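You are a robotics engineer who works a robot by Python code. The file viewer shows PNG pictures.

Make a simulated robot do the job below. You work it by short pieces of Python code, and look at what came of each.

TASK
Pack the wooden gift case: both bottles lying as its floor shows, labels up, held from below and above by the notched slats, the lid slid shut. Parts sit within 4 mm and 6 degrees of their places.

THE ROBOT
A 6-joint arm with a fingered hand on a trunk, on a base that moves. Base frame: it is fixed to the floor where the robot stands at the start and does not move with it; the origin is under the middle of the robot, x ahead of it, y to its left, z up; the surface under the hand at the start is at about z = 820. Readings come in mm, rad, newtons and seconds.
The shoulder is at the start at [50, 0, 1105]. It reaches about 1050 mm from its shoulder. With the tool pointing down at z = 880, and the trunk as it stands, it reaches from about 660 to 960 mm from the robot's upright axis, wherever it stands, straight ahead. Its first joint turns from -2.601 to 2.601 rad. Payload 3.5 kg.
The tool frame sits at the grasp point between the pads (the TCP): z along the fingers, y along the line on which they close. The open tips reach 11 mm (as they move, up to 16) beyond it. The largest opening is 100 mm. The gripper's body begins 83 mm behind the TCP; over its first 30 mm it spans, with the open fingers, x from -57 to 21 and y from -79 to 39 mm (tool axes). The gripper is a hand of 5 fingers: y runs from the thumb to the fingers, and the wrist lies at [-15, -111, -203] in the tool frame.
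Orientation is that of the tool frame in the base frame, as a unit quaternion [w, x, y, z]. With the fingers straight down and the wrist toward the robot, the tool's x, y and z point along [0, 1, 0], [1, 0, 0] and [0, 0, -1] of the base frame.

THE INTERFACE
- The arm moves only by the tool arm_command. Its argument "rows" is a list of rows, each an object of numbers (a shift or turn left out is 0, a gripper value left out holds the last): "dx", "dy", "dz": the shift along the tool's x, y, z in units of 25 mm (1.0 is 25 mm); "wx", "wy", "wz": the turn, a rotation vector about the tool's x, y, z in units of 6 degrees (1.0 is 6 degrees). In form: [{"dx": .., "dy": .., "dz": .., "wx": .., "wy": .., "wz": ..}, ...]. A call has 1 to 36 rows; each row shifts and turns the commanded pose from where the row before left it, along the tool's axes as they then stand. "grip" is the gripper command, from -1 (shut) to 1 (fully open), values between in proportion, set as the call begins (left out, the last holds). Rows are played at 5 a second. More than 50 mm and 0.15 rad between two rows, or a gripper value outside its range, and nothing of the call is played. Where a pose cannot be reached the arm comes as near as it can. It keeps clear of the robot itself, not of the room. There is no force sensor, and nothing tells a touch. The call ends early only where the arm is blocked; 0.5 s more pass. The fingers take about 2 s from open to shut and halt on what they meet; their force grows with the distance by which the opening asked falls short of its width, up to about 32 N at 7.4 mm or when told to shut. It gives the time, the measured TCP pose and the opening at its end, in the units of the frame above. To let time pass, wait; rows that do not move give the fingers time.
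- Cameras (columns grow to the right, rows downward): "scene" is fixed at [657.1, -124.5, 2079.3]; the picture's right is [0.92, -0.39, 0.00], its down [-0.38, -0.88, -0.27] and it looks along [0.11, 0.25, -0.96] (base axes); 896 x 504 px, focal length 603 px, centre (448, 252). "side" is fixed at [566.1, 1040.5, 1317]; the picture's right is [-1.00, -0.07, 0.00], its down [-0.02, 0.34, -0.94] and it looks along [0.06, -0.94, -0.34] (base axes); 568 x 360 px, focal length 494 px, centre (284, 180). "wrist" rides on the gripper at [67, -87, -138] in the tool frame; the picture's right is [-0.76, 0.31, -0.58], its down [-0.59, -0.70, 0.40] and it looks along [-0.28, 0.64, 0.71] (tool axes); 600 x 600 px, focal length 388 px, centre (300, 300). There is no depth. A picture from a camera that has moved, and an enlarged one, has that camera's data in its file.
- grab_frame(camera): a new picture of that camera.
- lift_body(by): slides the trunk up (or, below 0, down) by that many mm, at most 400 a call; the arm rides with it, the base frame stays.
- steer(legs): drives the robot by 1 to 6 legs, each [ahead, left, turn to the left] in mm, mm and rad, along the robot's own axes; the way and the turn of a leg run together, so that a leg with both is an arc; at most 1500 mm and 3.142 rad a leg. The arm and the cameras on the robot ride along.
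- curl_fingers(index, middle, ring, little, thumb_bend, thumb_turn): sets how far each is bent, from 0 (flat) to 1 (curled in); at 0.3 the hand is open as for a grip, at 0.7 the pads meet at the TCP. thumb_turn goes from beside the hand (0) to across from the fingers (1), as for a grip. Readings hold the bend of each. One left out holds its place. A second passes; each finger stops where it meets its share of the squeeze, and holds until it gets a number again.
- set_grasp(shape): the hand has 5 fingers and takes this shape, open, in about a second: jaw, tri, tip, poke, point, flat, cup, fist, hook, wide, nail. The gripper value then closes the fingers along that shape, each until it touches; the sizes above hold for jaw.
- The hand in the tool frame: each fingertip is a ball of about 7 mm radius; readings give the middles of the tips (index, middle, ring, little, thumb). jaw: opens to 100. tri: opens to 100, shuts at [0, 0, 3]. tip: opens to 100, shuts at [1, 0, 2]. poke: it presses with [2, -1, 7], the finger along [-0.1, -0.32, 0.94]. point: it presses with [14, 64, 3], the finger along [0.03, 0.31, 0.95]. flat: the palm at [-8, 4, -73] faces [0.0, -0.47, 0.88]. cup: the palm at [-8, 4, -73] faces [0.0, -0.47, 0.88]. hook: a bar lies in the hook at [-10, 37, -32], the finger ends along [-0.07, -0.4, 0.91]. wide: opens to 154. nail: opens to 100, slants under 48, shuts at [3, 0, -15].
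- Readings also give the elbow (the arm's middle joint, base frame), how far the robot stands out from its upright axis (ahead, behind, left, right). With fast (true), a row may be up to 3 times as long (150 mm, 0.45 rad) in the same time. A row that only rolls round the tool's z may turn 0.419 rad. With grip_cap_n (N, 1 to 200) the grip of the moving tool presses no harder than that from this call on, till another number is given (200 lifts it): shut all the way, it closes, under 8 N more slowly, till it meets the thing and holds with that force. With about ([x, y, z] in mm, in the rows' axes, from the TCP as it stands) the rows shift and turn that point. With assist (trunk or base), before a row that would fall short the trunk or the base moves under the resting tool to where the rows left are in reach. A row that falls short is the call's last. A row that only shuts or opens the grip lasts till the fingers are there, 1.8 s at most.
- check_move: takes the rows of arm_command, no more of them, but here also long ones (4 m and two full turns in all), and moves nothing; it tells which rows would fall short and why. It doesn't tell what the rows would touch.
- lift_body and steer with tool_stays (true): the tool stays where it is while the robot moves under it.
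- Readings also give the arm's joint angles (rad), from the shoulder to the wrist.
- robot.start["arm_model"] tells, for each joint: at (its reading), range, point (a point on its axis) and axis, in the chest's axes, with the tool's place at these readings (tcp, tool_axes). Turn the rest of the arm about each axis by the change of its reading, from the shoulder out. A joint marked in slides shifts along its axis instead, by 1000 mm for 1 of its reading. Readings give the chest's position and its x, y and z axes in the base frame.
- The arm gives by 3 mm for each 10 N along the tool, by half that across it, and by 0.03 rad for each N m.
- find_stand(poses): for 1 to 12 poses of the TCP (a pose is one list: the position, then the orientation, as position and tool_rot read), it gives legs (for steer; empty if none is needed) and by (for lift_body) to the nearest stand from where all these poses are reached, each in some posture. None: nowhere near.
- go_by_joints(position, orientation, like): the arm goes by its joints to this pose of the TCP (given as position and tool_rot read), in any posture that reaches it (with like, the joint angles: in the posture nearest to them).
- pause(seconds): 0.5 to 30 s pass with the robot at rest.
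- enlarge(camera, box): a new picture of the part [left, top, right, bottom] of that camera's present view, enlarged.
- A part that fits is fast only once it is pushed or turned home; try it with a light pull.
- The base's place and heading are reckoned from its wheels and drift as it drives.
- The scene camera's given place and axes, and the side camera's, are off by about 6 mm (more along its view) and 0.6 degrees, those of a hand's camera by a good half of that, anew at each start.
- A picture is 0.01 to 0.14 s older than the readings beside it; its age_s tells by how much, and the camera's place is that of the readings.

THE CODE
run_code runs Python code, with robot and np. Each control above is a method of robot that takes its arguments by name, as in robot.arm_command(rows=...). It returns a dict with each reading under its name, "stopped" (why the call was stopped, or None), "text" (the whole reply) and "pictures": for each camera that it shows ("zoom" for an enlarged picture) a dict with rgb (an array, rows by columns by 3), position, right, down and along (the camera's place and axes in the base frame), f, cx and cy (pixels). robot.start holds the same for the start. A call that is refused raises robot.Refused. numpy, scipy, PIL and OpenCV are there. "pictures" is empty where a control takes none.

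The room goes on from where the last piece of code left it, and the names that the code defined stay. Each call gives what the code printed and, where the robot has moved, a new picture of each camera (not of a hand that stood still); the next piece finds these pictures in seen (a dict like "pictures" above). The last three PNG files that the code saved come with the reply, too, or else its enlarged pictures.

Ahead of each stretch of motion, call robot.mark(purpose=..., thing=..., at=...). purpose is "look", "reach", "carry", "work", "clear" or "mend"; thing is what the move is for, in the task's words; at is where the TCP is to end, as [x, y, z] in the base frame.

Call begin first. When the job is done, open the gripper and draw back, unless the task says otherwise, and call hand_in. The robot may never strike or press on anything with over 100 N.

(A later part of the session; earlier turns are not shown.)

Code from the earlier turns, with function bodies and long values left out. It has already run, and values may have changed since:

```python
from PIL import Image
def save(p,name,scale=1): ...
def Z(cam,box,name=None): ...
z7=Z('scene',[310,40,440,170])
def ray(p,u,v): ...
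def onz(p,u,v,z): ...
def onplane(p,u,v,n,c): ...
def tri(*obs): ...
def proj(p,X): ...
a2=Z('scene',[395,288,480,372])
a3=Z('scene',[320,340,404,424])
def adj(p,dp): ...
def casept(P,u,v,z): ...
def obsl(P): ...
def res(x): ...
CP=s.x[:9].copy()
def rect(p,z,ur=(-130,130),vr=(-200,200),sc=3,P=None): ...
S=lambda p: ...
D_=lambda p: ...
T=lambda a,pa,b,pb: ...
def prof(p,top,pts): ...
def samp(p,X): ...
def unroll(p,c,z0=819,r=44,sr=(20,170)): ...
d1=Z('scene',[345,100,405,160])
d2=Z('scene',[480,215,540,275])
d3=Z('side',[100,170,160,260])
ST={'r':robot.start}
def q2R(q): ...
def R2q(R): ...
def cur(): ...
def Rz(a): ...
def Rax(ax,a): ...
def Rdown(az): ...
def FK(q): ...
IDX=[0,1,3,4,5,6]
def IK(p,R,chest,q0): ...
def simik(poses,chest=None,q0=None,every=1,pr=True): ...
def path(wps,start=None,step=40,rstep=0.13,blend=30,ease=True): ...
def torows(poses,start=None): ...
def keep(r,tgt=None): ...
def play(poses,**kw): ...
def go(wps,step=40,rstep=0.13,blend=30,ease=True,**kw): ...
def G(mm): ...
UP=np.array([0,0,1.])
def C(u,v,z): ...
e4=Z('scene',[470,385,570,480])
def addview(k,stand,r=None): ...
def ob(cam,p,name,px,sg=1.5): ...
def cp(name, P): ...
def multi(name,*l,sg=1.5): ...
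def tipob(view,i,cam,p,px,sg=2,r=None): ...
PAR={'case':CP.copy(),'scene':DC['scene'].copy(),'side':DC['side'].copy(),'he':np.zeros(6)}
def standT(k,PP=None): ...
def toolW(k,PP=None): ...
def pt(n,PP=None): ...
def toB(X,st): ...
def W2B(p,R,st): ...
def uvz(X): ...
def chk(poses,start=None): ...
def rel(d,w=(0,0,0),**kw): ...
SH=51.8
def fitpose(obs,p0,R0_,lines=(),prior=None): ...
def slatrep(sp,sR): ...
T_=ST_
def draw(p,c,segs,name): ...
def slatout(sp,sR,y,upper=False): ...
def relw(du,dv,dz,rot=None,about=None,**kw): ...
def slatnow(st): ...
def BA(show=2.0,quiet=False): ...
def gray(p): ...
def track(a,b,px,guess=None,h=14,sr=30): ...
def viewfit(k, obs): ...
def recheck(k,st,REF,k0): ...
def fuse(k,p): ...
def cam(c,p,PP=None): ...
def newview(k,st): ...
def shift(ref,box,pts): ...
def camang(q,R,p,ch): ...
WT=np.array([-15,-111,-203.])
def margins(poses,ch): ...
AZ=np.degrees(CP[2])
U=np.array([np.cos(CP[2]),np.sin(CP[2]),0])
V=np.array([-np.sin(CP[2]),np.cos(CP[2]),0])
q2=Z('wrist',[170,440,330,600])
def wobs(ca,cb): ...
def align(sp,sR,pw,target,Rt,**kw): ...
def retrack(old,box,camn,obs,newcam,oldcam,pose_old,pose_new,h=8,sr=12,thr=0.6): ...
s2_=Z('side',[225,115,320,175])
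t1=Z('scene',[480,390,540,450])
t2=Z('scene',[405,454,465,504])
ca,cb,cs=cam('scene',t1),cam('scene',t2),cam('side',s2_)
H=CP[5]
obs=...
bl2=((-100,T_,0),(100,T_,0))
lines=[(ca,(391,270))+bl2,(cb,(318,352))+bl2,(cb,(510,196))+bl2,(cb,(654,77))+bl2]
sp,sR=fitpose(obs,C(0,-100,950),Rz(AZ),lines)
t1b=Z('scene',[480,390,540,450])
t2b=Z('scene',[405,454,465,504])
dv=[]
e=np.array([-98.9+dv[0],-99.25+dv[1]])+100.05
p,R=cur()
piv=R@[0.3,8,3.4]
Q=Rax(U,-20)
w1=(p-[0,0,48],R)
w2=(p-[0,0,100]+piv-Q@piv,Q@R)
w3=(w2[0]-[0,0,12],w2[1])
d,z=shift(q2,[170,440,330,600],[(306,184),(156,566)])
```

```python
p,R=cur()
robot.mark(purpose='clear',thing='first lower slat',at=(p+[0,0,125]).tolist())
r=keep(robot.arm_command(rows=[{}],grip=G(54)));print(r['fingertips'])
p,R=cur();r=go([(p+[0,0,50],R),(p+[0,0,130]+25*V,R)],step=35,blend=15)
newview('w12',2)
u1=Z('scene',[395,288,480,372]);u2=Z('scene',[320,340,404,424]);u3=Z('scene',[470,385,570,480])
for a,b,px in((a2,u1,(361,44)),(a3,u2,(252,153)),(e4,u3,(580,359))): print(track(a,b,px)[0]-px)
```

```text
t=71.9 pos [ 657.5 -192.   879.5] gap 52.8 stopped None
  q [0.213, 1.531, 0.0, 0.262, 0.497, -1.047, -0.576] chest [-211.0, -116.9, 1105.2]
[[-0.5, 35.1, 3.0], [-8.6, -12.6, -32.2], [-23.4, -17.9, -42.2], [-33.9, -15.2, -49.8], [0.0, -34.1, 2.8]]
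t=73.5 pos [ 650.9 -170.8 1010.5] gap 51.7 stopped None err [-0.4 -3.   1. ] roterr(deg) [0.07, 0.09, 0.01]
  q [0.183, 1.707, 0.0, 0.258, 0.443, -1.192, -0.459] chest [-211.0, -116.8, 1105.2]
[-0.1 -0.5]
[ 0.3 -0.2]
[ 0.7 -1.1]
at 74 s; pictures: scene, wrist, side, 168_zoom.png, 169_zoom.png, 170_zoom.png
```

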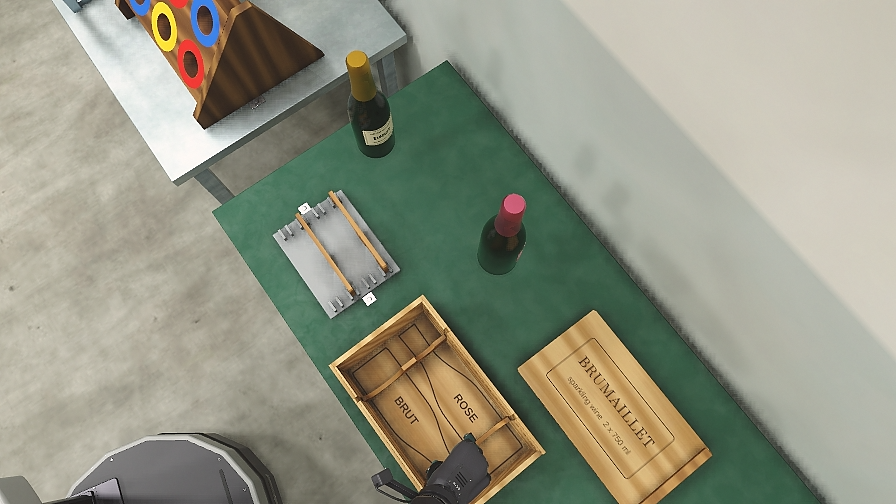

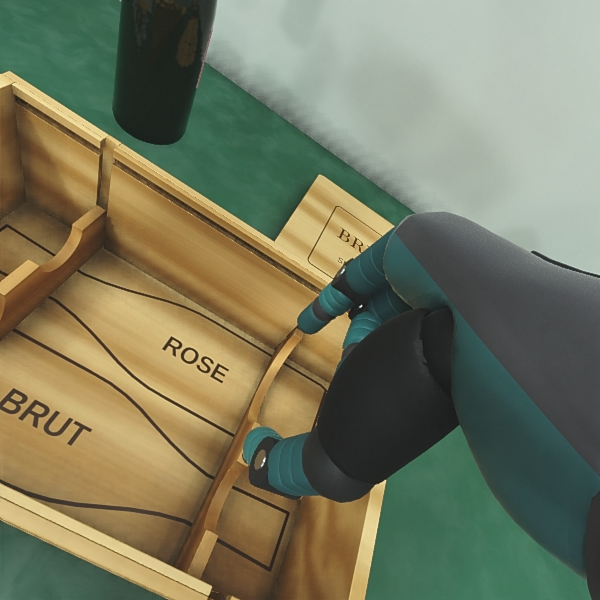

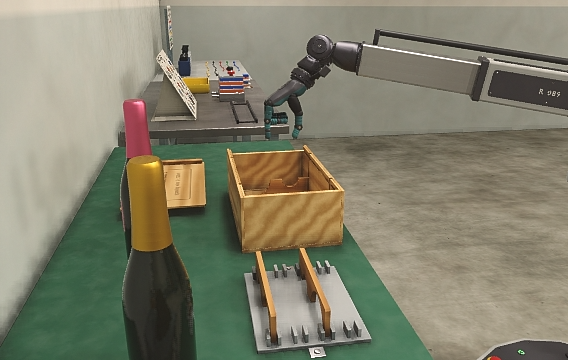

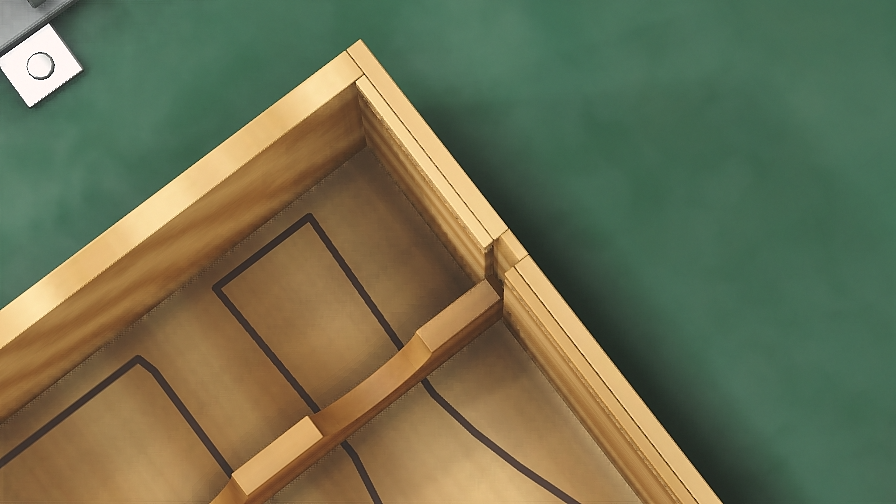

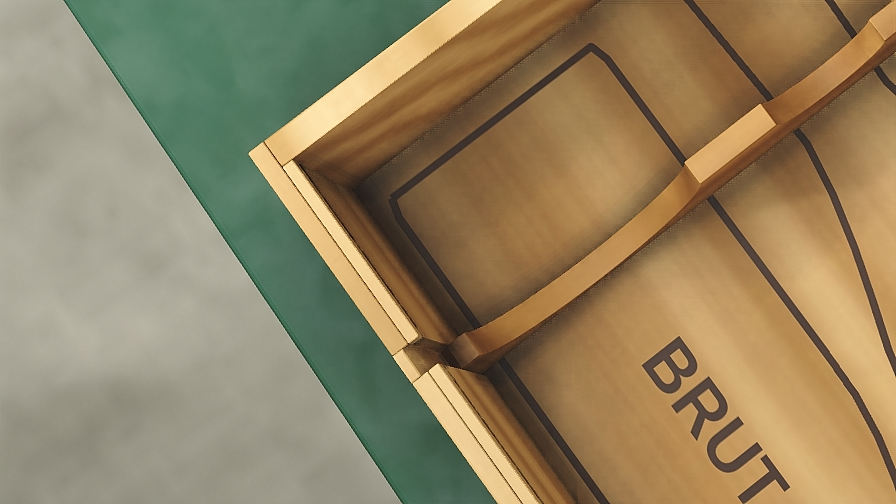

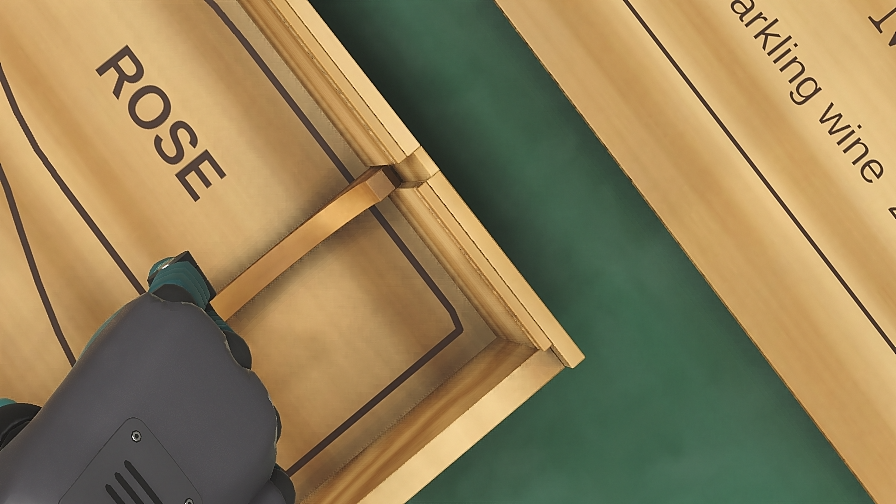

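```python
BT=PAR['pbtop'].copy();RT=PAR['prtop'].copy();ZT=CP[8];print(BT,RT,'len',BT[2]-ZT,RT[2]-ZT)
FL=np.mean([PAR['p'+n][2] for n in('roT+','roT-','roB+','roB-','brB+','brT+')]);print('floor',FL)
FL=ZT+6.0;ZAX=FL+7.55+44
ims=[unroll(cam('scene',d1),BT[:2],ZT),unroll(cam('scene',d2),RT[:2],ZT),unroll(cam('side',d3),RT[:2],ZT),unroll(cam('w12',Z('wrist',[90,0,230,140])),RT[:2],ZT)]
Image.fromarray(np.vstack(ims)).save('u.png')
# lowest heel height for tilt b and heel position sh
ph=np.radians(np.arange(-90,91,1.));ss=np.r_[np.arange(0,6,1.),np.arange(6,120,1.)]
rr=np.interp(ss,[0,6,130],[41,44,44])
PH,SS=np.meshgrid(ph,ss);RR=np.broadcast_to(rr[:,None],PH.shape)
r2=np.linspace(0,41,60);PH2,R2=np.meshgrid(ph,r2)
lat=np.r_[(RR*np.sin(PH)).ravel(),(R2*np.sin(PH2)).ravel()];dn=np.r_[(RR*np.cos(PH)).ravel(),(R2*np.cos(PH2)).ravel()];ax_=np.r_[SS.ravel(),np.zeros(PH2.size)]
def basez(b,sc):
    b=np.radians(b);s=sc+ax_*np.cos(b)+dn*np.sin(b);z=ax_*np.sin(b)-dn*np.cos(b)
    g=np.where((s>57.9)&(s<66.1),51.8-np.sqrt(np.maximum(44.25**2-lat**2,0)),0)
    return (g-z).max()
for b in(90,80,70,60,50,45,40,35,30,25,20,15,10,5,2,0):
    sc=41*np.sin(np.radians(b));z=basez(b,sc);print(b,round(sc,1),round(z,1),'hinge',round(sc+234*np.cos(np.radians(b)),1),round(z+234*np.sin(np.radians(b)),1))
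```

```text
[ 761.9  508.6 1149.6] [ 902.7  152.  1149.3] len 328.2776237894035 327.9452856685813
floor 828.149347447779
90 41.0 28.0 hinge 41.0 262.0
80 40.4 31.1 hinge 81.0 261.5
70 38.5 33.3 hinge 118.6 253.2
60 35.5 34.8 hinge 152.5 237.4
50 31.4 36.1 hinge 181.8 215.4
45 29.0 37.0 hinge 194.5 202.4
40 26.4 37.8 hinge 205.6 188.2
35 23.5 36.9 hinge 215.2 171.1
30 20.5 36.7 hinge 223.1 153.7
25 17.3 37.3 hinge 229.4 136.2
20 14.0 39.3 hinge 233.9 119.3
15 10.6 40.9 hinge 236.6 101.5
10 7.1 43.3 hinge 237.6 83.9
5 3.6 46.9 hinge 236.7 67.3
2 1.4 49.6 hinge 235.3 57.8
0 0.0 51.6 hinge 234.0 51.6
at 74 s; pictures: u.png
```

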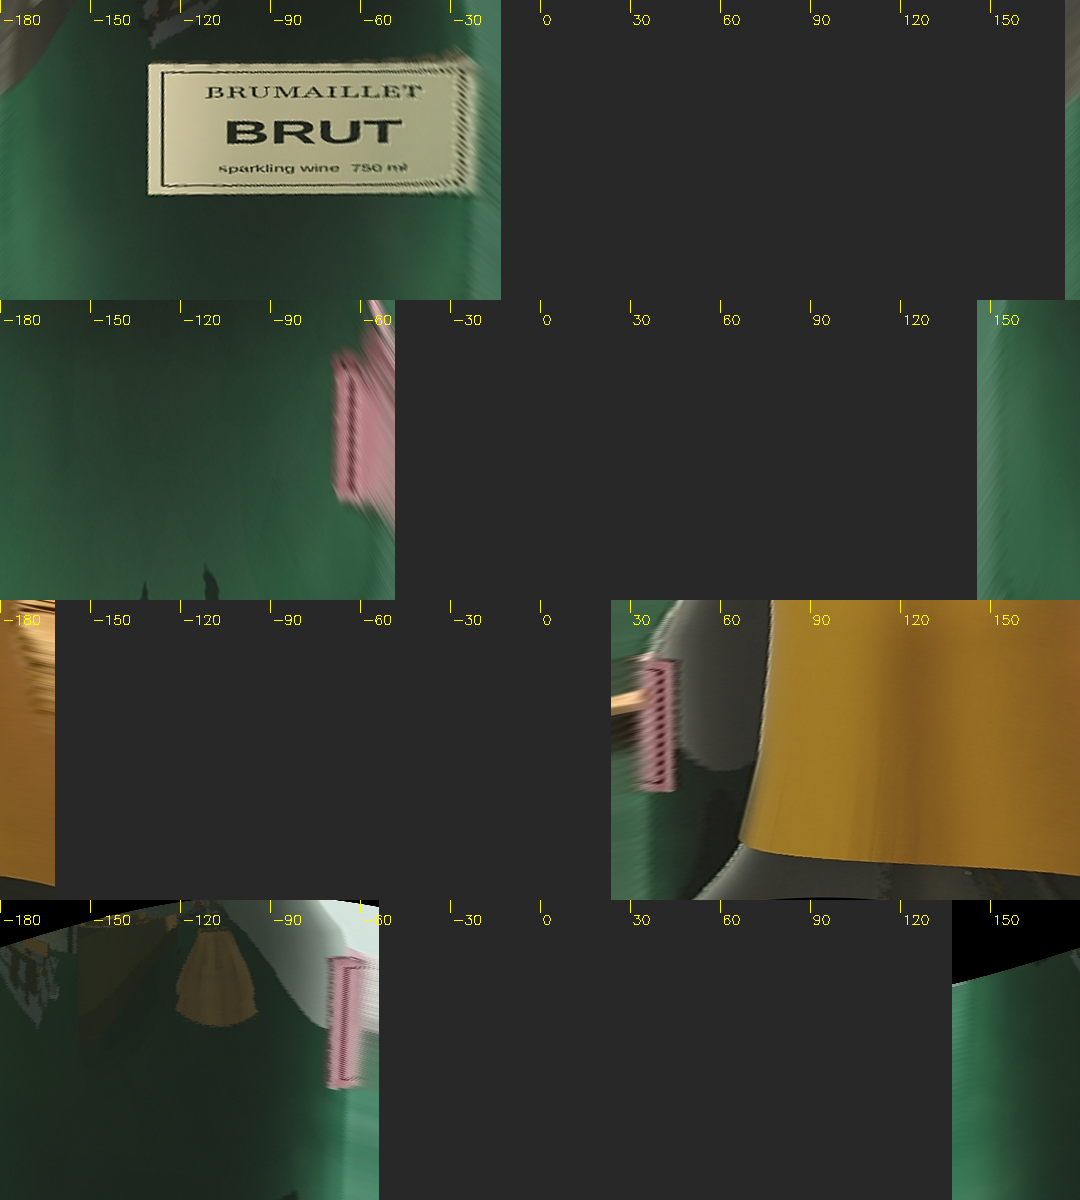

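```python
def Bup(az): return Rz(az)   # upright bottle, label azimuth az
def graspT(delta,s,down,depth=3):
    d=np.radians(delta);tx=np.array([0,0,-1. if down else 1.]);tz=np.array([-np.cos(d),np.sin(d),0])
    return np.array([0,0,s])+depth*tz,np.array([tx,np.cross(tz,tx),tz]).T
def hand(B,g): return (B[0]+B[1]@g[0],B[1]@g[1])
BZ=[(b,41*np.sin(np.radians(b)),basez(b,41*np.sin(np.radians(b)))) for b in range(0,91,1)];BZ=np.array(BZ)
def ladder(b,side,dz=0,ds=0,du=0):
    # side=-1: Brut (u=-49, base at +v); side=+1: Rose
    f=side*V;br=np.radians(b);Zb=np.cos(br)*f+np.sin(br)*UP;Xb=-np.sin(br)*f+np.cos(br)*UP
    o=C(side*49+du,-side*162.3,FL)+f*(np.interp(b,BZ[:,0],BZ[:,1])+ds)+UP*(np.interp(b,BZ[:,0],BZ[:,2])+dz)
    return o,np.array([Xb,np.cross(Zb,Xb),Zb]).T
LB=-75.7
def brutplan(delta):
    g=graspT(delta,234,True);B0=(np.array([BT[0],BT[1],ZT]),Bup(LB));pk=hand(B0,g);pre=(pk[0]-pk[1][:,2]*85,pk[1])
    zc=968
    car=[hand((B0[0]+[0,0,60],B0[1]),g),hand((C(225,480,zc),Bup(LB-40)),g),hand((C(185,360,zc),Bup(LB-90)),g),hand((C(95,215,zc),Bup(LB-135)),g),hand(ladder(90,-1,dz=zc-FL-28),g)]
    lad=[hand(ladder(b,-1),g) for b in range(90,-1,-10)]
    return g,pre,pk,car,lad
for delta in(20,25,30):
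    g,pre,pk,car,lad=brutplan(delta)
    P=path([pk]+car+lad,start=pre,blend=0,ease=False);best=[]
    for dz in(0,110,-100):
      for x in range(-60,140,10):
        for y in range(-120,160,10):
            m=margins(P,[x,y,1105+dz]);best.append((min(m[:,0].min()-480,811-m[:,0].max(),(113-m[:,1].max())*3,(m[:,2].min()-44)*3),x,y,dz))
    for dz in(0,110,-100): print(delta,sorted([b for b in best if b[3]==dz])[::-1][:2])
```

```text
20 [(np.float64(-21.92833193178234), 0, 80, 0), (np.float64(-21.996488656350834), 10, 40, 0)]
20 [(np.float64(-29.26171522811012), 20, 20, 110), (np.float64(-30.14968688960863), 10, 50, 110)]
20 [(np.float64(-14.46372041742427), 70, -70, -100), (np.float64(-14.703158918826034), 60, -50, -100)]
25 [(np.float64(-2.065193537662367), 10, 40, 0), (np.float64(-2.4480956890550942), 20, 10, 0)]
25 [(np.float64(-9.681885141227383), 20, 20, 110), (np.float64(-10.261719218947064), 30, -10, 110)]
25 [(np.float64(5.233801501496487), 70, -70, -100), (np.float64(5.0438305699019566), 60, -50, -100)]
30 [(np.float64(17.446087654590315), 20, 10, 0), (np.float64(16.458759477483397), 30, -10, 0)]
30 [(np.float64(9.653416839014199), 30, -10, 110), (np.float64(7.461514632946091), 20, 10, 110)]
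30 [(np.float64(24.566289344851157), 60, -50, -100), (np.float64(23.841858704493916), 50, -30, -100)]
at 74 s; pictures: none, as the robot has not moved
```

```python
g,pre,pk,car,lad=brutplan(30);chB=np.array([20,10,1105.])
rev=path(lad[::-1][1:]+car[::-1]+[pk,pre],start=lad[-1],blend=0,ease=False,step=40,rstep=.1)
Q=simik(rev,chB,q0=[0.1,1.6,0,0.1,0,-1.5,0],every=3)
qpre=Q[-1];p,R=cur();q0,_=IK(p,R,chB,ST['r']['joint angles']);print(q0.round(2).tolist(),qpre.round(2).tolist())
HP=np.array([[0,0,11],[0,67,0],[0,-68,0],[-57,40,-75],[24,40,-75],[87,-87,-138],[67,-107,-138],[-15,-111,-203],[-15,-79,-110]])
def clear(poses,ch,bots):
    o=[]
    for p,R in poses:
        P=HP@R.T+p;sh=np.array(ch)+[50,0,0];P=np.vstack([P,[sh+(P[7]-sh)*t for t in(.6,.7,.8,.9)]])
        d=[np.where(P[:,2]<1190,np.linalg.norm(P[:,:2]-b[:2],axis=1),999).min() for b in bots];o.append(d+[P[:,2].min()])
    return np.array(o)
jp=[]
for t in np.linspace(0,1,21):
    a,B=FK(q0+(qpre-q0)*t);jp.append((a+chB,B))
cl=clear(jp,chB,[BT,RT])
for (a,B),c in zip(jp,cl): print(a,c)
```

```text
0 [ 624. -176.  895.] [ 0.31  1.61  0.1  -0.02 -1.45 -0.56] 
3 [ 623. -172.  954.] [ 0.2   1.69  0.07 -0.3  -1.41 -0.47] 
6 [ 617. -148. 1013.] [ 0.05  1.75  0.05 -0.62 -1.41 -0.35] 
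9 [ 606. -106. 1056.] [-0.13  1.75  0.03 -0.95 -1.45 -0.22] 
12 [ 592.  -50. 1083.] [-0.31  1.68  0.02 -1.29 -1.54 -0.09] 
15 [ 576.   11. 1095.] [-0.46  1.58  0.03 -1.57 -1.66 -0.01] 
18 [ 581.   16. 1202.] [-0.47  1.79  0.04 -1.59 -1.64 -0.22] 
21 [ 626.   64. 1202.] [-0.52  1.79  0.03 -1.53 -1.4  -0.22] 
24 [ 671.  112. 1202.] [-0.54  1.79  0.03 -1.46 -1.12 -0.25] 
27 [ 704.  167. 1202.] [-0.54  1.79  0.02 -1.36 -0.83 -0.3 ] 
30 [ 724.  229. 1202.] [-0.53  1.8   0.02 -1.19 -0.55 -0.44] 
33 [ 744.  292. 1202.] [-0.5   1.79  0.04 -0.69 -0.28 -0.9 ] 
36 [ 749.  339. 1202.] [-0.44  1.78  0.05  0.71 -0.27 -2.26] 
39 [ 752.  382. 1202.] [-0.39  1.77  0.09  1.24 -0.56 -2.76] 
42 [ 755.  426. 1202.] [-0.36  1.75  0.14  1.42 -0.87 -2.9 ] 
45 [ 758.  462. 1169.] [-0.34  1.69  0.2   1.52 -1.18 -3.02] BAD [6]
46 [ 759.  473. 1157.] [-0.34  1.67  0.23  1.54 -1.27 -3.04] BAD [6]
47 [ 760.  485. 1144.] [-0.34  1.65  0.25  1.56 -1.37 -3.07] BAD [6]
48 [ 761.  496. 1132.] [-0.35  1.63  0.28  1.56 -1.46 -3.09] BAD [6]
49 [ 762.  507. 1120.] [-0.35  1.61  0.3   1.57 -1.56 -3.1 ] BAD [6]
50 [ 763.  511. 1090.] [-0.36  1.57  0.31  1.57 -1.59 -3.14] BAD [6]
51 [ 761.  506. 1055.] [-0.35  1.53  0.31  1.57 -1.59 -3.19] BAD [6]
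52 [ 750.  468. 1055.] [-0.31  1.53  0.29  1.57 -1.63 -3.19] BAD [6]
53 [ 740.  430. 1055.] [-0.26  1.52  0.27  1.57 -1.68 -3.19] BAD [6]
[0.49, 1.75, 0.0, 0.08, 0.57, -1.38, -0.72] [-0.26, 1.52, 0.0, 0.27, 1.57, -1.68, -3.19]
[ 650.9 -170.8 1010.5] [662.5 357.4 999.7]
[ 665.1 -145.5 1008.6] [627.2 322.4 997.7]
[ 678.7 -119.6 1007. ] [592.2 288.9 996.1]
[ 691.6  -92.9 1005.7] [557.5 257.6 994.8]
[ 703.8  -65.5 1004.7] [523.4 228.8 993.6]
[ 715.2  -37.3 1004. ] [489.9 203.3 990.3]
[ 725.7   -8.4 1003.8] [457.  182.1 987.5]
[ 735.3   21.3 1004. ] [424.9 166.4 985.5]
[ 743.8   51.7 1004.6] [393.4 152.1 984.3]
[ 751.2   82.8 1005.8] [362.7 136.9 984. ]
[ 757.3  114.4 1007.6] [332.7 130.8 984.9]
[ 762.1  146.5 1009.9] [303.6 133.9 986.8]
[ 765.5  179.  1012.8] [275.3 110.9 990. ]
[ 767.5  211.5 1016.3] [247.8  97.6 994.5]
[ 767.9  244.1 1020.4] [ 221.3  100.8 1000.2]
[ 766.8  276.5 1025.1] [ 196.   116.9 1002.2]
[ 764.2  308.5 1030.3] [172.1 117.5 992.8]
[ 760.2  340.  1036. ] [150.2 123.6 984.6]
[ 754.7  370.8 1042.2] [127.8 116.4 977.7]
[ 747.8  400.7 1048.6] [ 98.  115.3 972.3]
[ 739.7  429.6 1055.3] [ 71.  122.8 968.3]
at 74 s; pictures: none, as the robot has not moved
```

```python
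for delta in(25,30):
  g,pre,pk,car,lad=brutplan(delta)
  P=path([pk]+car+lad,start=pre,blend=0,ease=False)
  rev=path(lad[::-1][1:]+car[::-1]+[pk,pre],start=lad[-1],blend=0,ease=False,step=60,rstep=.2)
  for dz in(-200,-240,-280):
    best=[]
    for x in range(0,140,10):
        for y in range(-120,160,10):
            m=margins(P,[x,y,1105+dz]);best.append((round(min(m[:,0].min()-480,811-m[:,0].max(),(113-m[:,1].max())*4,(m[:,2].min()-44)*3),1),x,y))
    b=sorted(best)[-1];ch=np.array([b[1],b[2],1105.+dz])
    Q=simik(rev,ch,q0=[0.1,1.6,0,0.1,0,-1.5,0],pr=False)
    print(delta,dz,b,Q.min(0)[IDX].round(2).tolist(),Q.max(0)[IDX].round(2).tolist(),margins(P,ch)[:,2].min().round())
```

```text
25 -200 (np.float64(12.4), 80, -30) [-0.67, 1.79, 0.02, -1.65, -1.74, -2.93] [0.25, 2.18, 0.32, 1.6, -0.58, -0.42] 48.0
25 -240 (np.float64(5.2), 90, -40) [-0.7, 1.84, 0.03, -1.67, -1.82, -2.88] [0.24, 2.24, 0.33, 1.6, -0.64, -0.5] 46.0
25 -280 (np.float64(-2.4), 100, -40) [-0.72, 1.89, 0.05, -1.69, -1.89, -2.82] [0.24, 2.31, 0.33, 1.6, -0.7, -0.55] 43.0
30 -200 (np.float64(9.9), 60, -40) [-0.67, 1.79, 0.06, -1.67, -1.8, -2.93] [0.2, 2.14, 0.32, 1.58, -0.55, -0.39] 48.0
30 -240 (np.float64(3.6), 70, -40) [-0.68, 1.84, 0.07, -1.69, -1.87, -2.87] [0.21, 2.21, 0.32, 1.58, -0.61, -0.47] 45.0
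30 -280 (np.float64(-3.6), 70, -30) [-0.67, 1.89, 0.08, -1.69, -1.92, -2.82] [0.23, 2.27, 0.33, 1.58, -0.67, -0.54] 43.0
at 74 s; pictures: none, as the robot has not moved
```

```python
g,pre,pk,car,lad=brutplan(27)
robot.mark(purpose='reach',thing='Brut bottle',at=pk[0].tolist())
r=keep(robot.lift_body(by=-205,tool_stays=True))
c=np.array(r['chest position']);dxy=np.array([75,-35])-toB([0,0,0],2)[:2]*0-c[:2]-PAR['st2'][:2];print(dxy)
r=keep(robot.steer(legs=[[float(dxy[0]),float(dxy[1]),0]],tool_stays=True));print(r['robot x, y, heading'])
PAR['st3']=PAR['st2'].copy()
ch=np.array(r['chest position'])
rev=path(lad[::-1][1:]+car[::-1]+[pk,pre],start=lad[-1],blend=0,ease=False,step=60,rstep=.2)
Q=simik([W2B(*x,3) for x in rev],ch,q0=[0.1,1.6,0,0.1,0,-1.5,0],pr=False);print(Q.min(0)[IDX].round(2).tolist(),Q.max(0)[IDX].round(2).tolist())
newview('w13',3)
v1=Z('wrist',[0,40,240,280]);v2=Z('wrist',[130,420,310,600])
```

```text
t=76.9 pos [ 651.2 -169.9 1008.9] gap 51.7 stopped None
  q [0.185, 1.963, 0.0, 0.311, 0.417, -1.426, -0.349] chest [-210.8, -117.1, 901.6]
[282.4  82.4]
t=83.5 pos [ 653.7 -164.2 1010.6] gap 51.7 stopped None
  q [0.461, 2.126, 0.0, 0.093, 0.546, -1.682, -0.492] chest [72.8, -32.4, 901.2]
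[75.4, -32.5, 0.007]
[-0.67, 1.79, 0.03, -1.66, -1.77, -2.92] [0.24, 2.18, 0.32, 1.59, -0.58, -0.42]
at 83 s; pictures: scene, wrist, side, 176_zoom.png, 177_zoom.png
```

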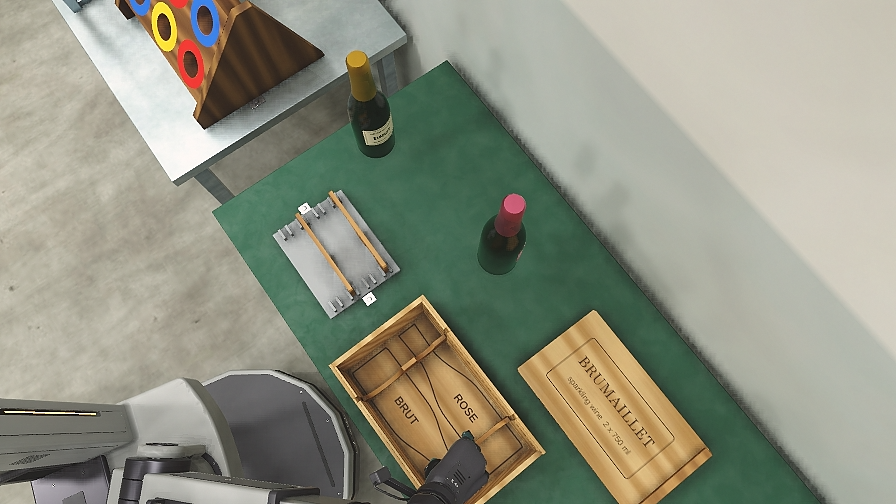

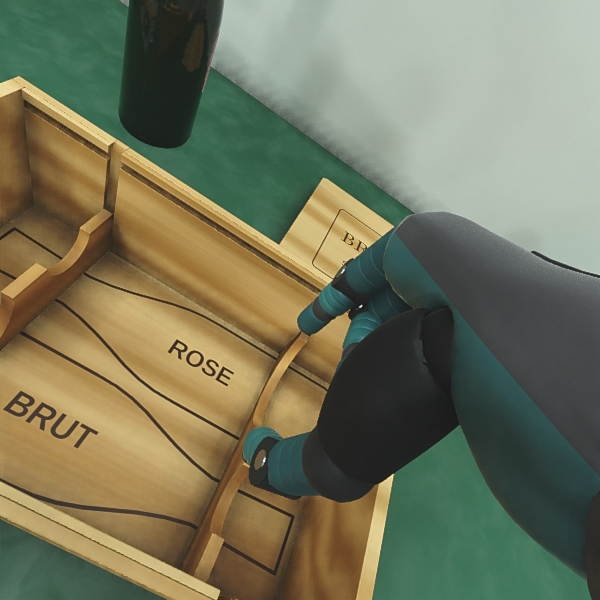

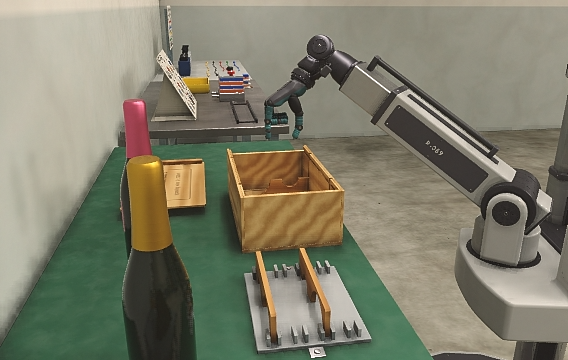

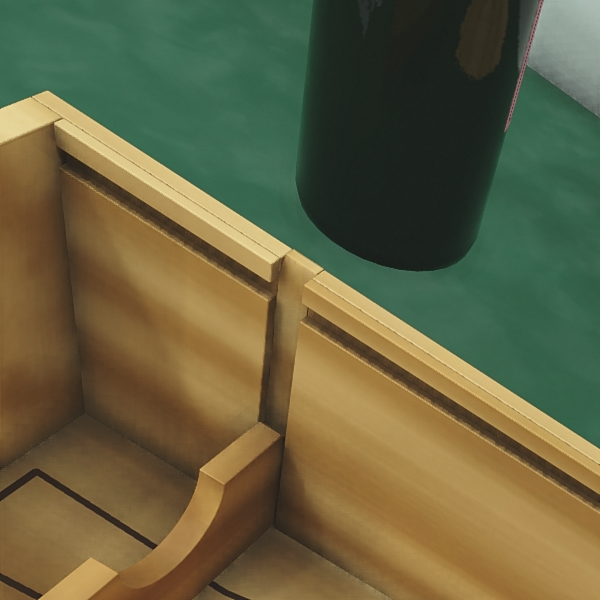

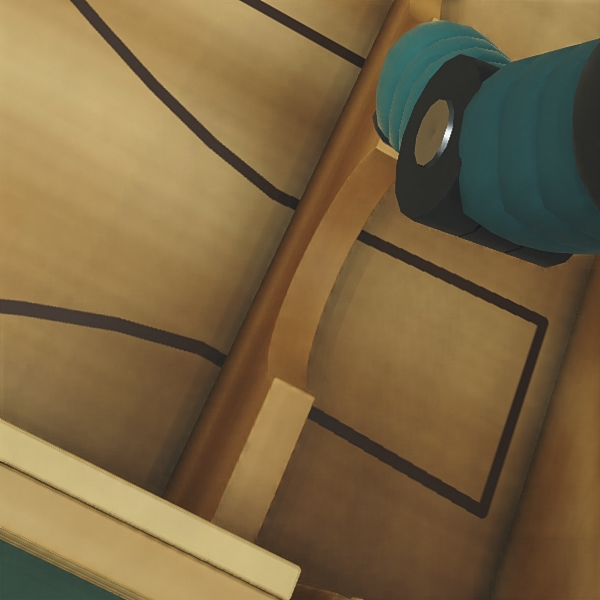

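```python
multi('C:1:L:1:H',('w13',v1,(47,91)));multi('C:1:go:1:H',('w13',v1,(291,248)));multi('C:1:gi:1:H',('w13',v1,(325,270)));multi('roT+',('w13',v1,(37,473)))
multi('brT+',('w13',v2,(544,321)),sg=2.5);multi('brT-',('w13',v2,(484,514)),sg=2.5)
BA();print(PAR['nw13'])
BT=PAR['pbtop'].copy();RT=PAR['prtop'].copy();ZT=CP[8];FL=ZT+6
def boxd(P,lo,hi):
    Q=np.array([uvz(x) for x in P]);return np.linalg.norm(np.maximum(np.maximum(np.array(lo)-Q,Q-np.array(hi)),0),axis=1)
def armclear(poses,ch,bots):
    sh=np.array(ch)+[50.6,0,0];o=[]
    for p,R in poses:
        w=p+R@WT;L=np.linalg.norm(w-sh);d=(w-sh)/L;e1=np.cross(UP,d);e1/=np.linalg.norm(e1);e2=np.cross(d,e1);P=[]
        for t in np.arange(100,L+1,25):
            h=56 if t<380 else 44
            P+=[sh+d*t+a*h*e1+b*h*e2 for a in(-1,0,1) for b in(-1,1)]
        P=np.array(P);Hn=HP@R.T+p
        bd=[min(np.where(X[:,2]<b[2]+15,np.linalg.norm(X[:,:2]-b[:2],axis=1)-np.interp(X[:,2]-ZT,[130,220],[44,24]),999).min() for X in(P,Hn)) for b in bots]
        o.append([boxd(P,[-110,-182,0],[110,182,947]).min(),boxd(P,[-150,-900,780],[520,640,822]).min(),boxd(P,[-20,280,0],[120,510,880]).min(),boxd(Hn,[-110,-182,0],[110,182,947]).min()]+bd)
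    return np.array(o)
g,pre,pk,car,lad=brutplan(27)
pre=(pk[0]-pk[1][:,2]*50+[0,0,45],pk[1])
ch=np.array(ST['r']['chest position']);p,R=cur()
qpre,_=IK(*W2B(*pre,3),ch,[-0.3,1.8,0,0.3,1.57,-1.6,-2.9]);q0,_=IK(p,R,ch,ST['r']['joint angles'])
ts=[0,.33,.66,.9,1];pos=[p,np.array([640,30,1070.]),np.array([660,260,1110.]),toB(pre[0],3)+[-22,-50,12],toB(pre[0],3)]
wps=[(pos[i],FK(q0+(qpre-q0)*min(1,t*1.08))[1]) for i,t in enumerate(ts)][1:]
wps[-1]=W2B(*pre,3)
pp=path(wps,step=44,rstep=.14,blend=40);print(len(pp))
full=pp+path([W2B(*x,3) for x in [pk]+car+lad],start=pp[-1],blend=0,ease=False,step=60,rstep=.2)
Q=simik(full,ch,pr=False);print(Q.min(0)[IDX].round(2).tolist(),Q.max(0)[IDX].round(2).tolist())
cl=armclear(full,ch,[BT,RT]);print(cl[:len(pp)+2].min(0));print(cl[len(pp):].min(0));print(cl[len(pp)-4:len(pp)+4])
t=chk(pp+[W2B(*pk,3)])
```

```text
big w3 C:1:L:1:H [-1.2 -3.5]
case [654.36   -91.854    0.2515 109.7656 182.3483 946.9177 100.132    5.2353 821.326 ]
scene [ 3.2605  4.2121  5.1209 -0.0009 -0.0058 -0.002 ]
side [-0.6561 -1.5296  1.6277 -0.0049  0.0024 -0.0003]
he [ 2.5188 -1.5657 -4.7775  0.0036 -0.0025  0.0018]
st1 [ 0.4915  0.2999 -0.0014]
st2 [ 2.4372 -0.3669 -0.004 ]
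st3 [-0.6928 -1.3716 -0.007 ]
rms 0.6910240646904484
[-0.  -0.  -0.9 -0.  -0.  -0. ]
24
[-0.67, 1.79, 0.03, -1.66, -1.8, -2.92] [0.44, 2.18, 0.32, 1.58, -0.58, -0.41]
[ 10.4  97.9  85.1  56.3 -14.3  64.6]
[ 20.   97.9  85.1   0.  -19.9  85.9]
[[ 32.8 136.4 141.9 150.   89.9 102.1]
 [ 20.8 126.3 126.5 185.6  53.7  77.8]
 [ 13.3 119.3 117.  214.   25.4  64.6]
 [ 10.4 115.9 112.2 228.8  10.7  70.4]
 [ 20.   97.9  85.1 242.1 -14.3  85.9]
 [ 23.  114.8 110.5 273.3  -8.2  91.8]
 [ 30.8 130.9 135.  255.2 -19.9 100.1]
 [ 49.  147.7 160.1 237.1   4.  119.7]]
check: would fall short: row 6, 7, 8, 9, 10, 11, 12, 13, 14, 15, 16, 17, 18, 19, 20, 21, 22, 23, 24 (row 6: the arm would meet the robot's body; short by 5.0 mm and 0.017 rad; another posture of the arm reaches the last pose; with assist the robot looks for a place from which the rows are in reach)
fingertips at the last pose, as now bent (base frame): [[730.0, 525.0, 1053.0], [767.0, 480.0, 1061.0], [769.0, 471.0, 1077.0], [767.0, 463.0, 1086.0], [797.0, 510.0, 1053.0]]
at 83 s; pictures: scene, wrist, side
```

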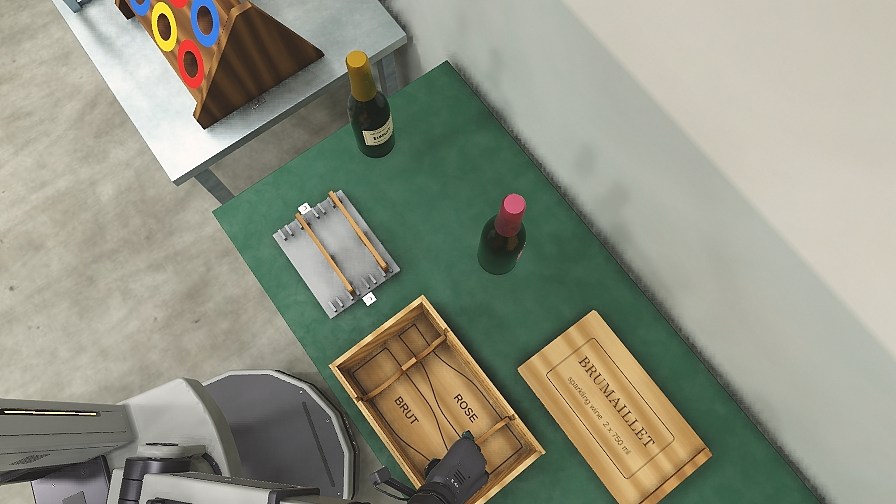

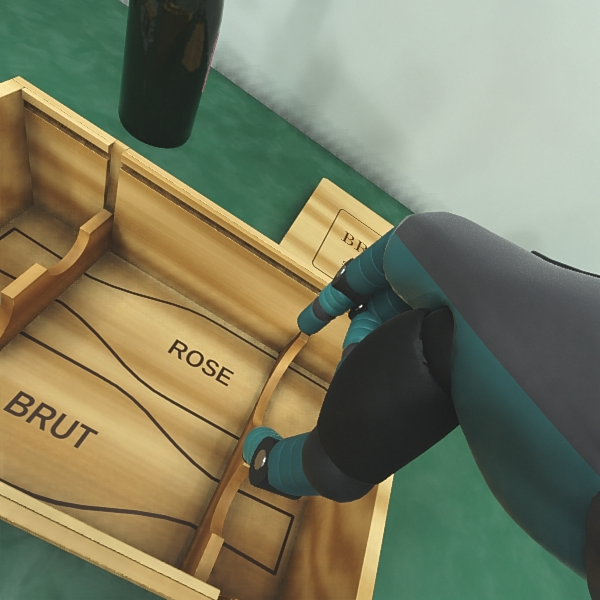

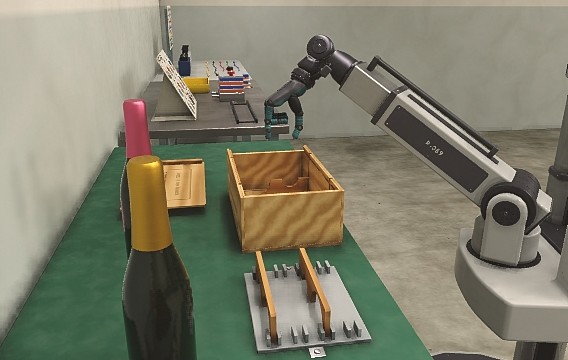

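```python
pre=(pk[0]-pk[1][:,2]*42+[0,0,60],pk[1])
qpre,_=IK(*W2B(*pre,3),ch,[-0.3,1.8,0,0.3,1.57,-1.6,-2.9])
def jw(q): a,B=FK(np.array(q));return a+ch,B
qs=[[0.22,2.10,0,0.07,0.75,-1.1,-0.95],[-0.15,2.02,0,0.06,1.15,-0.95,-1.9],[-0.36,1.96,0,0.16,1.45,-1.2,-2.6]]
qq=[q0]+qs+[qpre];wps=[]
for a,b in zip(qq[:-1],qq[1:]):
    for t in(.5,1): wps.append(jw(np.array(a)+(np.array(b)-a)*t))
wps[-1]=W2B(*pre,3)
for w in wps: print(w[0])
pp=path(wps,step=44,rstep=.14,blend=30);print(len(pp))
full=pp+[W2B(*pk,3)]
m=margins(full,ch);print(m.min(0),m.max(0))
cl=armclear(full,ch,[BT,RT]);print(cl[:-1].min(0));print(cl[-4:])
t=chk(full)
```

```text
[ 718.4 -101.8 1032.2]
[ 765.   -37.4 1068.2]
[ 767.5   94.4 1077.3]
[ 744.4  219.8 1093.1]
[ 737.1  313.5 1109.7]
[ 715.   404.3 1132.4]
[ 732.8  443.2 1124.3]
[ 750.6  473.2 1115.3]
23
[537.1  54.8  54.2  12.3] [791.1  94.   91.1  32.2]
[ 15.1 120.8 120.2  56.4   2.7  64.6]
[[ 23.5 128.6 131.5 209.8  23.2  92.1]
 [ 17.5 123.3 123.7 229.8   9.5  75.8]
 [ 15.1 120.8 120.2 241.    2.7  64.6]
 [ 22.3  95.2  81.1 244.3  -8.2  89.3]]
check: every row is in reach
fingertips at the last pose, as now bent (base frame): [[729.0, 525.0, 1054.0], [766.0, 480.0, 1062.0], [768.0, 471.0, 1078.0], [767.0, 464.0, 1087.0], [796.0, 510.0, 1054.0]]
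at 83 s; pictures: scene, wrist, side
```

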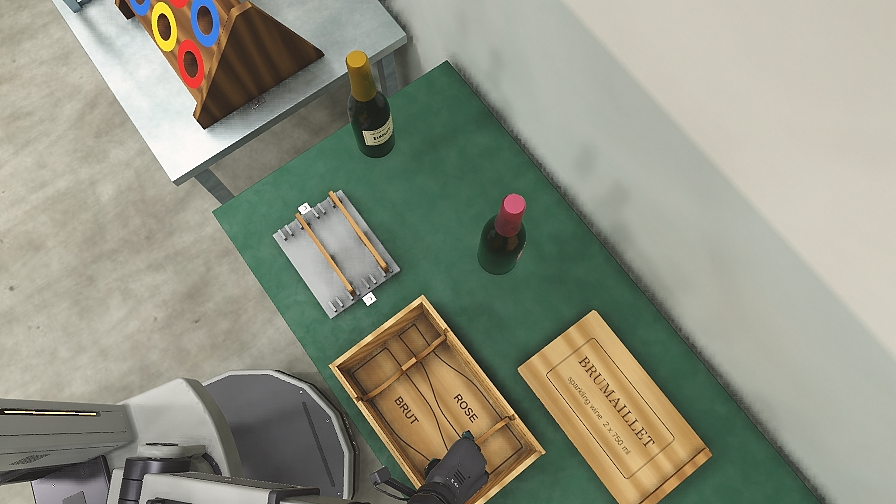

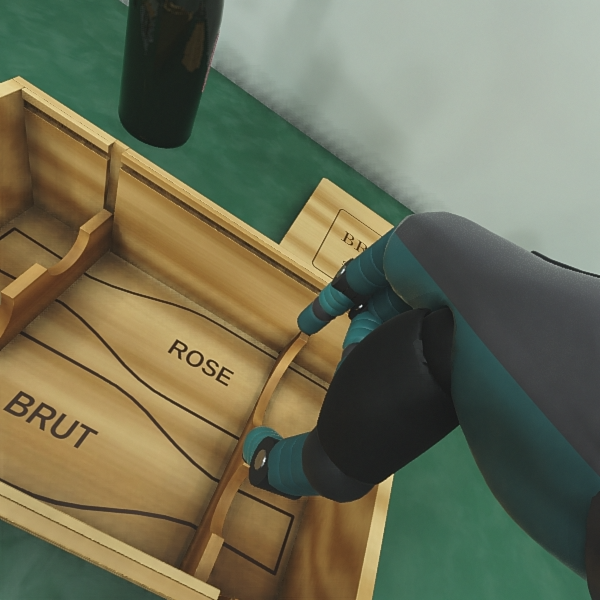

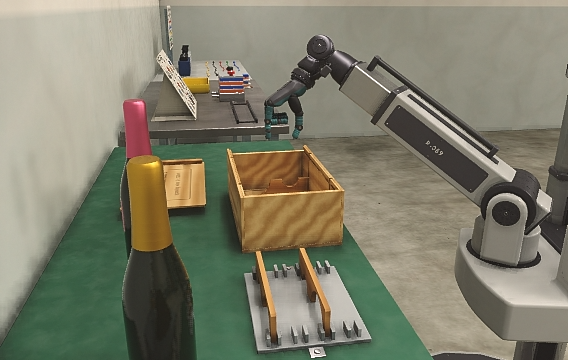

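```python
r=keep(robot.set_grasp(shape='tri'))
pp=path(wps,step=44,rstep=.14,blend=30)
r=play(pp,grip=G(82),grip_cap_n=200);print(r['fingertips'],r['bend'])
newview('w14',3)
x1=Z('scene',[320,30,460,170]);x2=Z('side',[60,130,240,300])
```

```text
t=84.4 pos [ 653.7 -164.2 1010.5] gap 97.6 stopped None
  q [0.461, 2.126, 0.0, 0.093, 0.546, -1.682, -0.492] chest [72.7, -32.5, 901.2]
t=90.0 pos [ 752.2  474.  1113.2] gap 82.3 stopped None err [ 1.6  0.8 -2.1] roterr(deg) [0.1, -0.13, -0.1]
  q [-0.379, 1.864, 0.0, 0.304, 1.585, -1.611, -2.85] chest [73.5, -31.1, 902.6]
[[7.4, 48.0, 1.6], [-9.1, 48.1, 4.0], [-23.0, -15.8, -40.1], [-32.8, -15.5, -49.0], [0.5, -49.9, 2.8]] [0.37, 0.37, 0.94, 0.96, 0.37, 0.98]
at 90 s; pictures: scene, wrist, side, 186_zoom.png, 187_zoom.png
```

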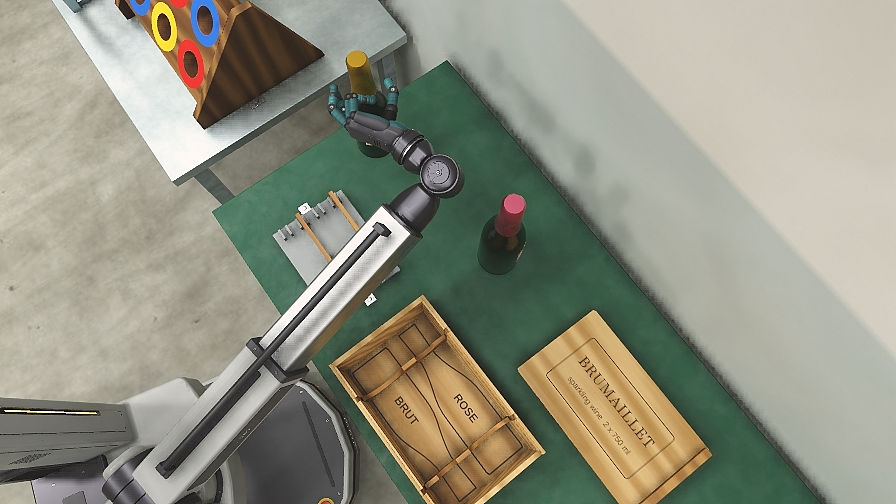

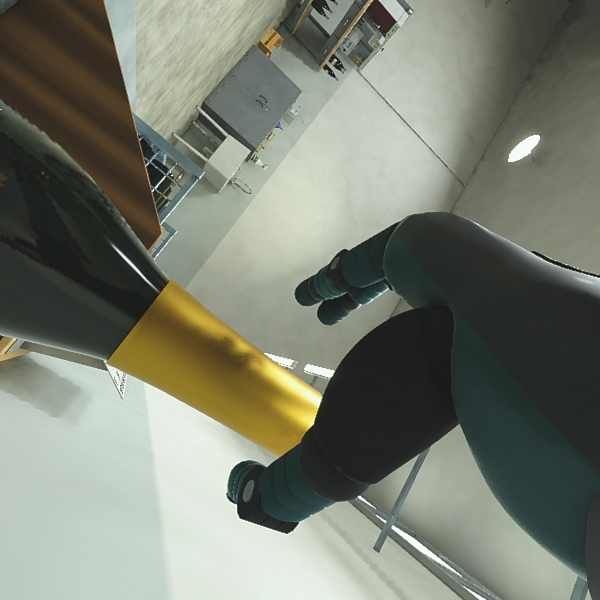

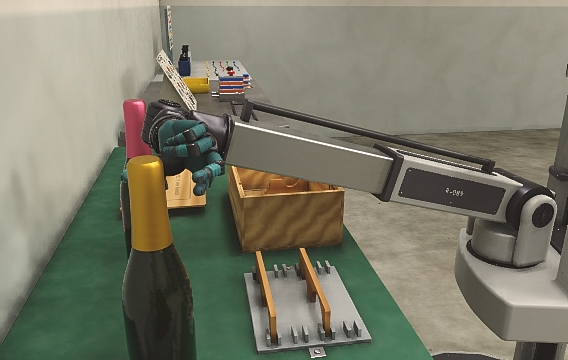

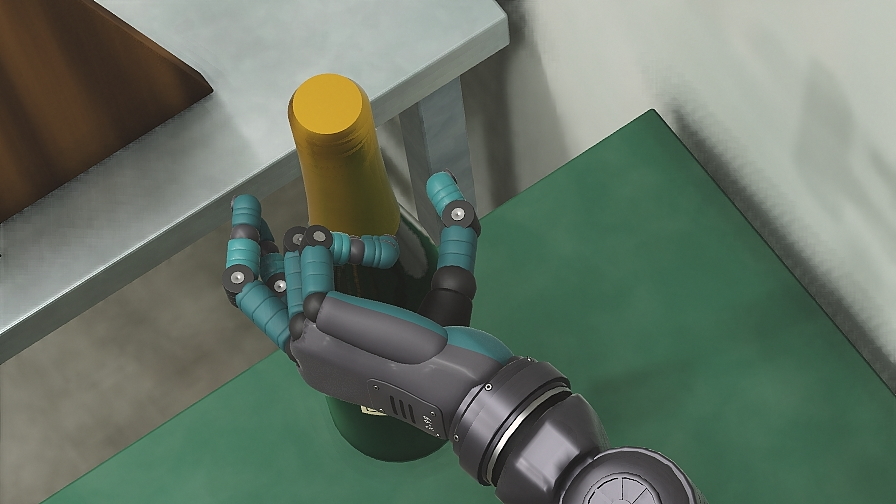

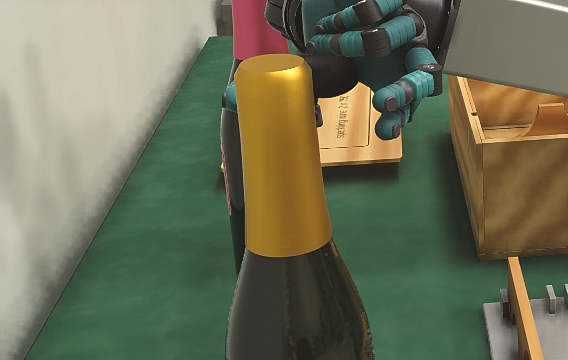

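```python
tipob('w14',1,'scene',x1,(246,209),2.5);tipob('w14',4,'scene',x1,(441,187),2.5);tipob('w14',0,'side',x2,(388,127),3)
BA();BT=PAR['pbtop'].copy();ZT=CP[8];FL=ZT+6
pw,Rw=toolW('w14');print(PAR['nw14'],'neck in tool',Rw.T@(np.array([BT[0],BT[1],ZT+234])-pw))
PROF=np.array([(0,41),(6,44),(135,44),(150,42.6),(162,40.6),(182,35),(201,29.6),(220,24.3),(262,22.2),(297,20.8),(321,20),(328,16.5)])
def rings(B,ss=(6,135,162,201,220,262,321,328)):
    a=np.linspace(0,2*np.pi,60);return [np.array([B[0]+B[1]@[np.interp(s,*PROF.T)*np.cos(t),np.interp(s,*PROF.T)*np.sin(t),s] for t in a]) for s in ss]
B0=(np.array([BT[0],BT[1],ZT]),Bup(LB))
x3=Z('wrist',[0,150,360,510])
draw(x3,cam('w14',x3),rings(B0,(182,201,220,240,262,297)),'a.png')
```

```text
big w3 C:1:L:1:H [-1.2 -3.5]
case [654.3802 -91.8848   0.2508 109.6481 182.133  946.8516 100.0079   5.2317 821.3357]
scene [ 4.5156  3.9879  3.5851 -0.0007 -0.0047 -0.0027]
side [ 0.2121 -2.4077  1.4327 -0.0048  0.0024 -0.001 ]
he [ 2.5382 -1.3037 -4.642   0.0042 -0.0024  0.0029]
st1 [ 0.7506  0.1178 -0.0012]
st2 [ 2.7162 -0.4012 -0.0037]
st3 [-1.1132 -1.0231 -0.0039]
rms 0.6913195791453566
[-0.1  0.3  0.1 -0.  -0.   0. ] neck in tool [57.4 -1.6 36.6]
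at 90 s; pictures: a.png
```

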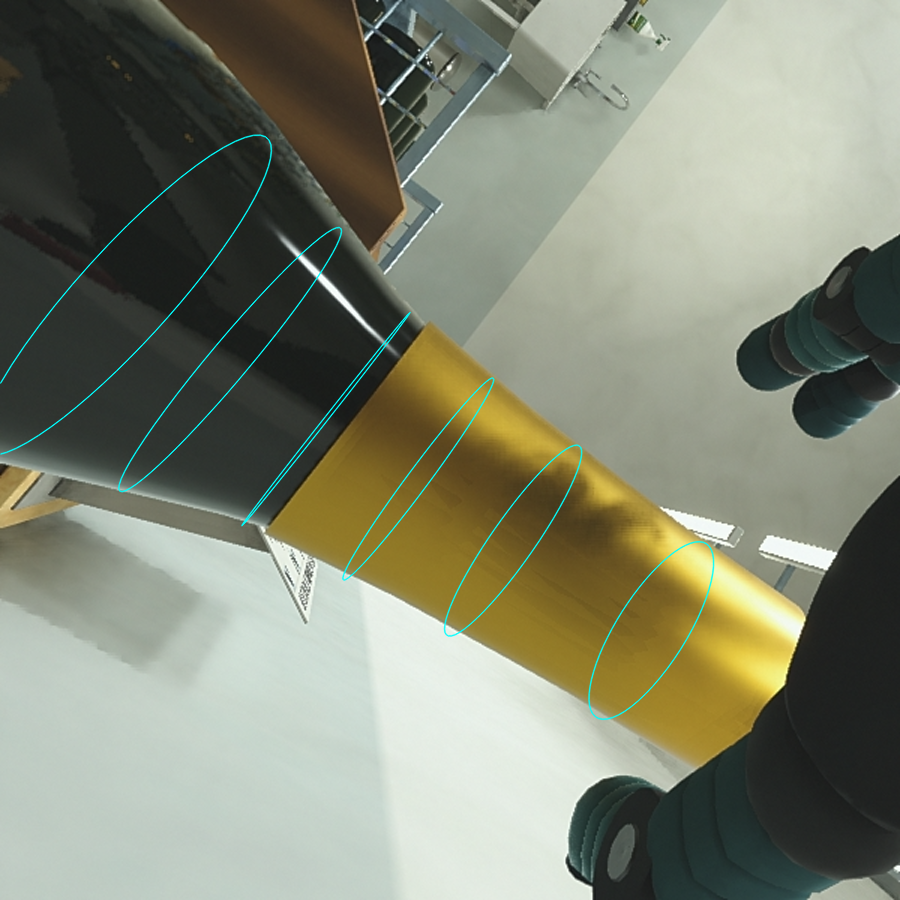

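```python
p,R=cur()
r=go([(p+R@[28,-0.5,28],R),(p+R@[57.0,-0.7,39.6],R)],step=18,blend=10)
r=keep(robot.arm_command(rows=[{}],grip=G(33)));print(r['fingertips'],r['bend'])
x1=Z('scene',[320,30,460,170]);x2=Z('side',[60,130,240,300]);x3=Z('wrist',[100,150,460,510])
print(track(z7,Z('scene',[310,40,440,170]),(376,73),h=45)[0])
```

```text
t=91.4 pos [ 760.1  513.1 1058.1] gap 82.3 stopped None err [-1.4  0.5  1.8] roterr(deg) [0.0, 0.0, 0.0]
  q [-0.421, 1.787, 0.0, 0.311, 1.574, -1.571, -2.929] chest [73.5, -31.0, 902.6]
t=93.3 pos [ 760.   512.7 1057.8] gap 33.5 stopped None
  q [-0.421, 1.787, 0.0, 0.311, 1.573, -1.571, -2.925] chest [73.3, -30.9, 902.6]
[[8.1, 25.2, 4.3], [-9.1, 23.1, 3.1], [-23.3, -18.7, -47.1], [-31.3, -17.0, -58.0], [-1.2, -28.1, 2.3]] [0.55, 0.57, 0.98, 1.0, 0.55, 1.0]
[378.4  73.4]
at 93 s; pictures: scene, wrist, side, 193_zoom.png, 194_zoom.png, 195_zoom.png
```

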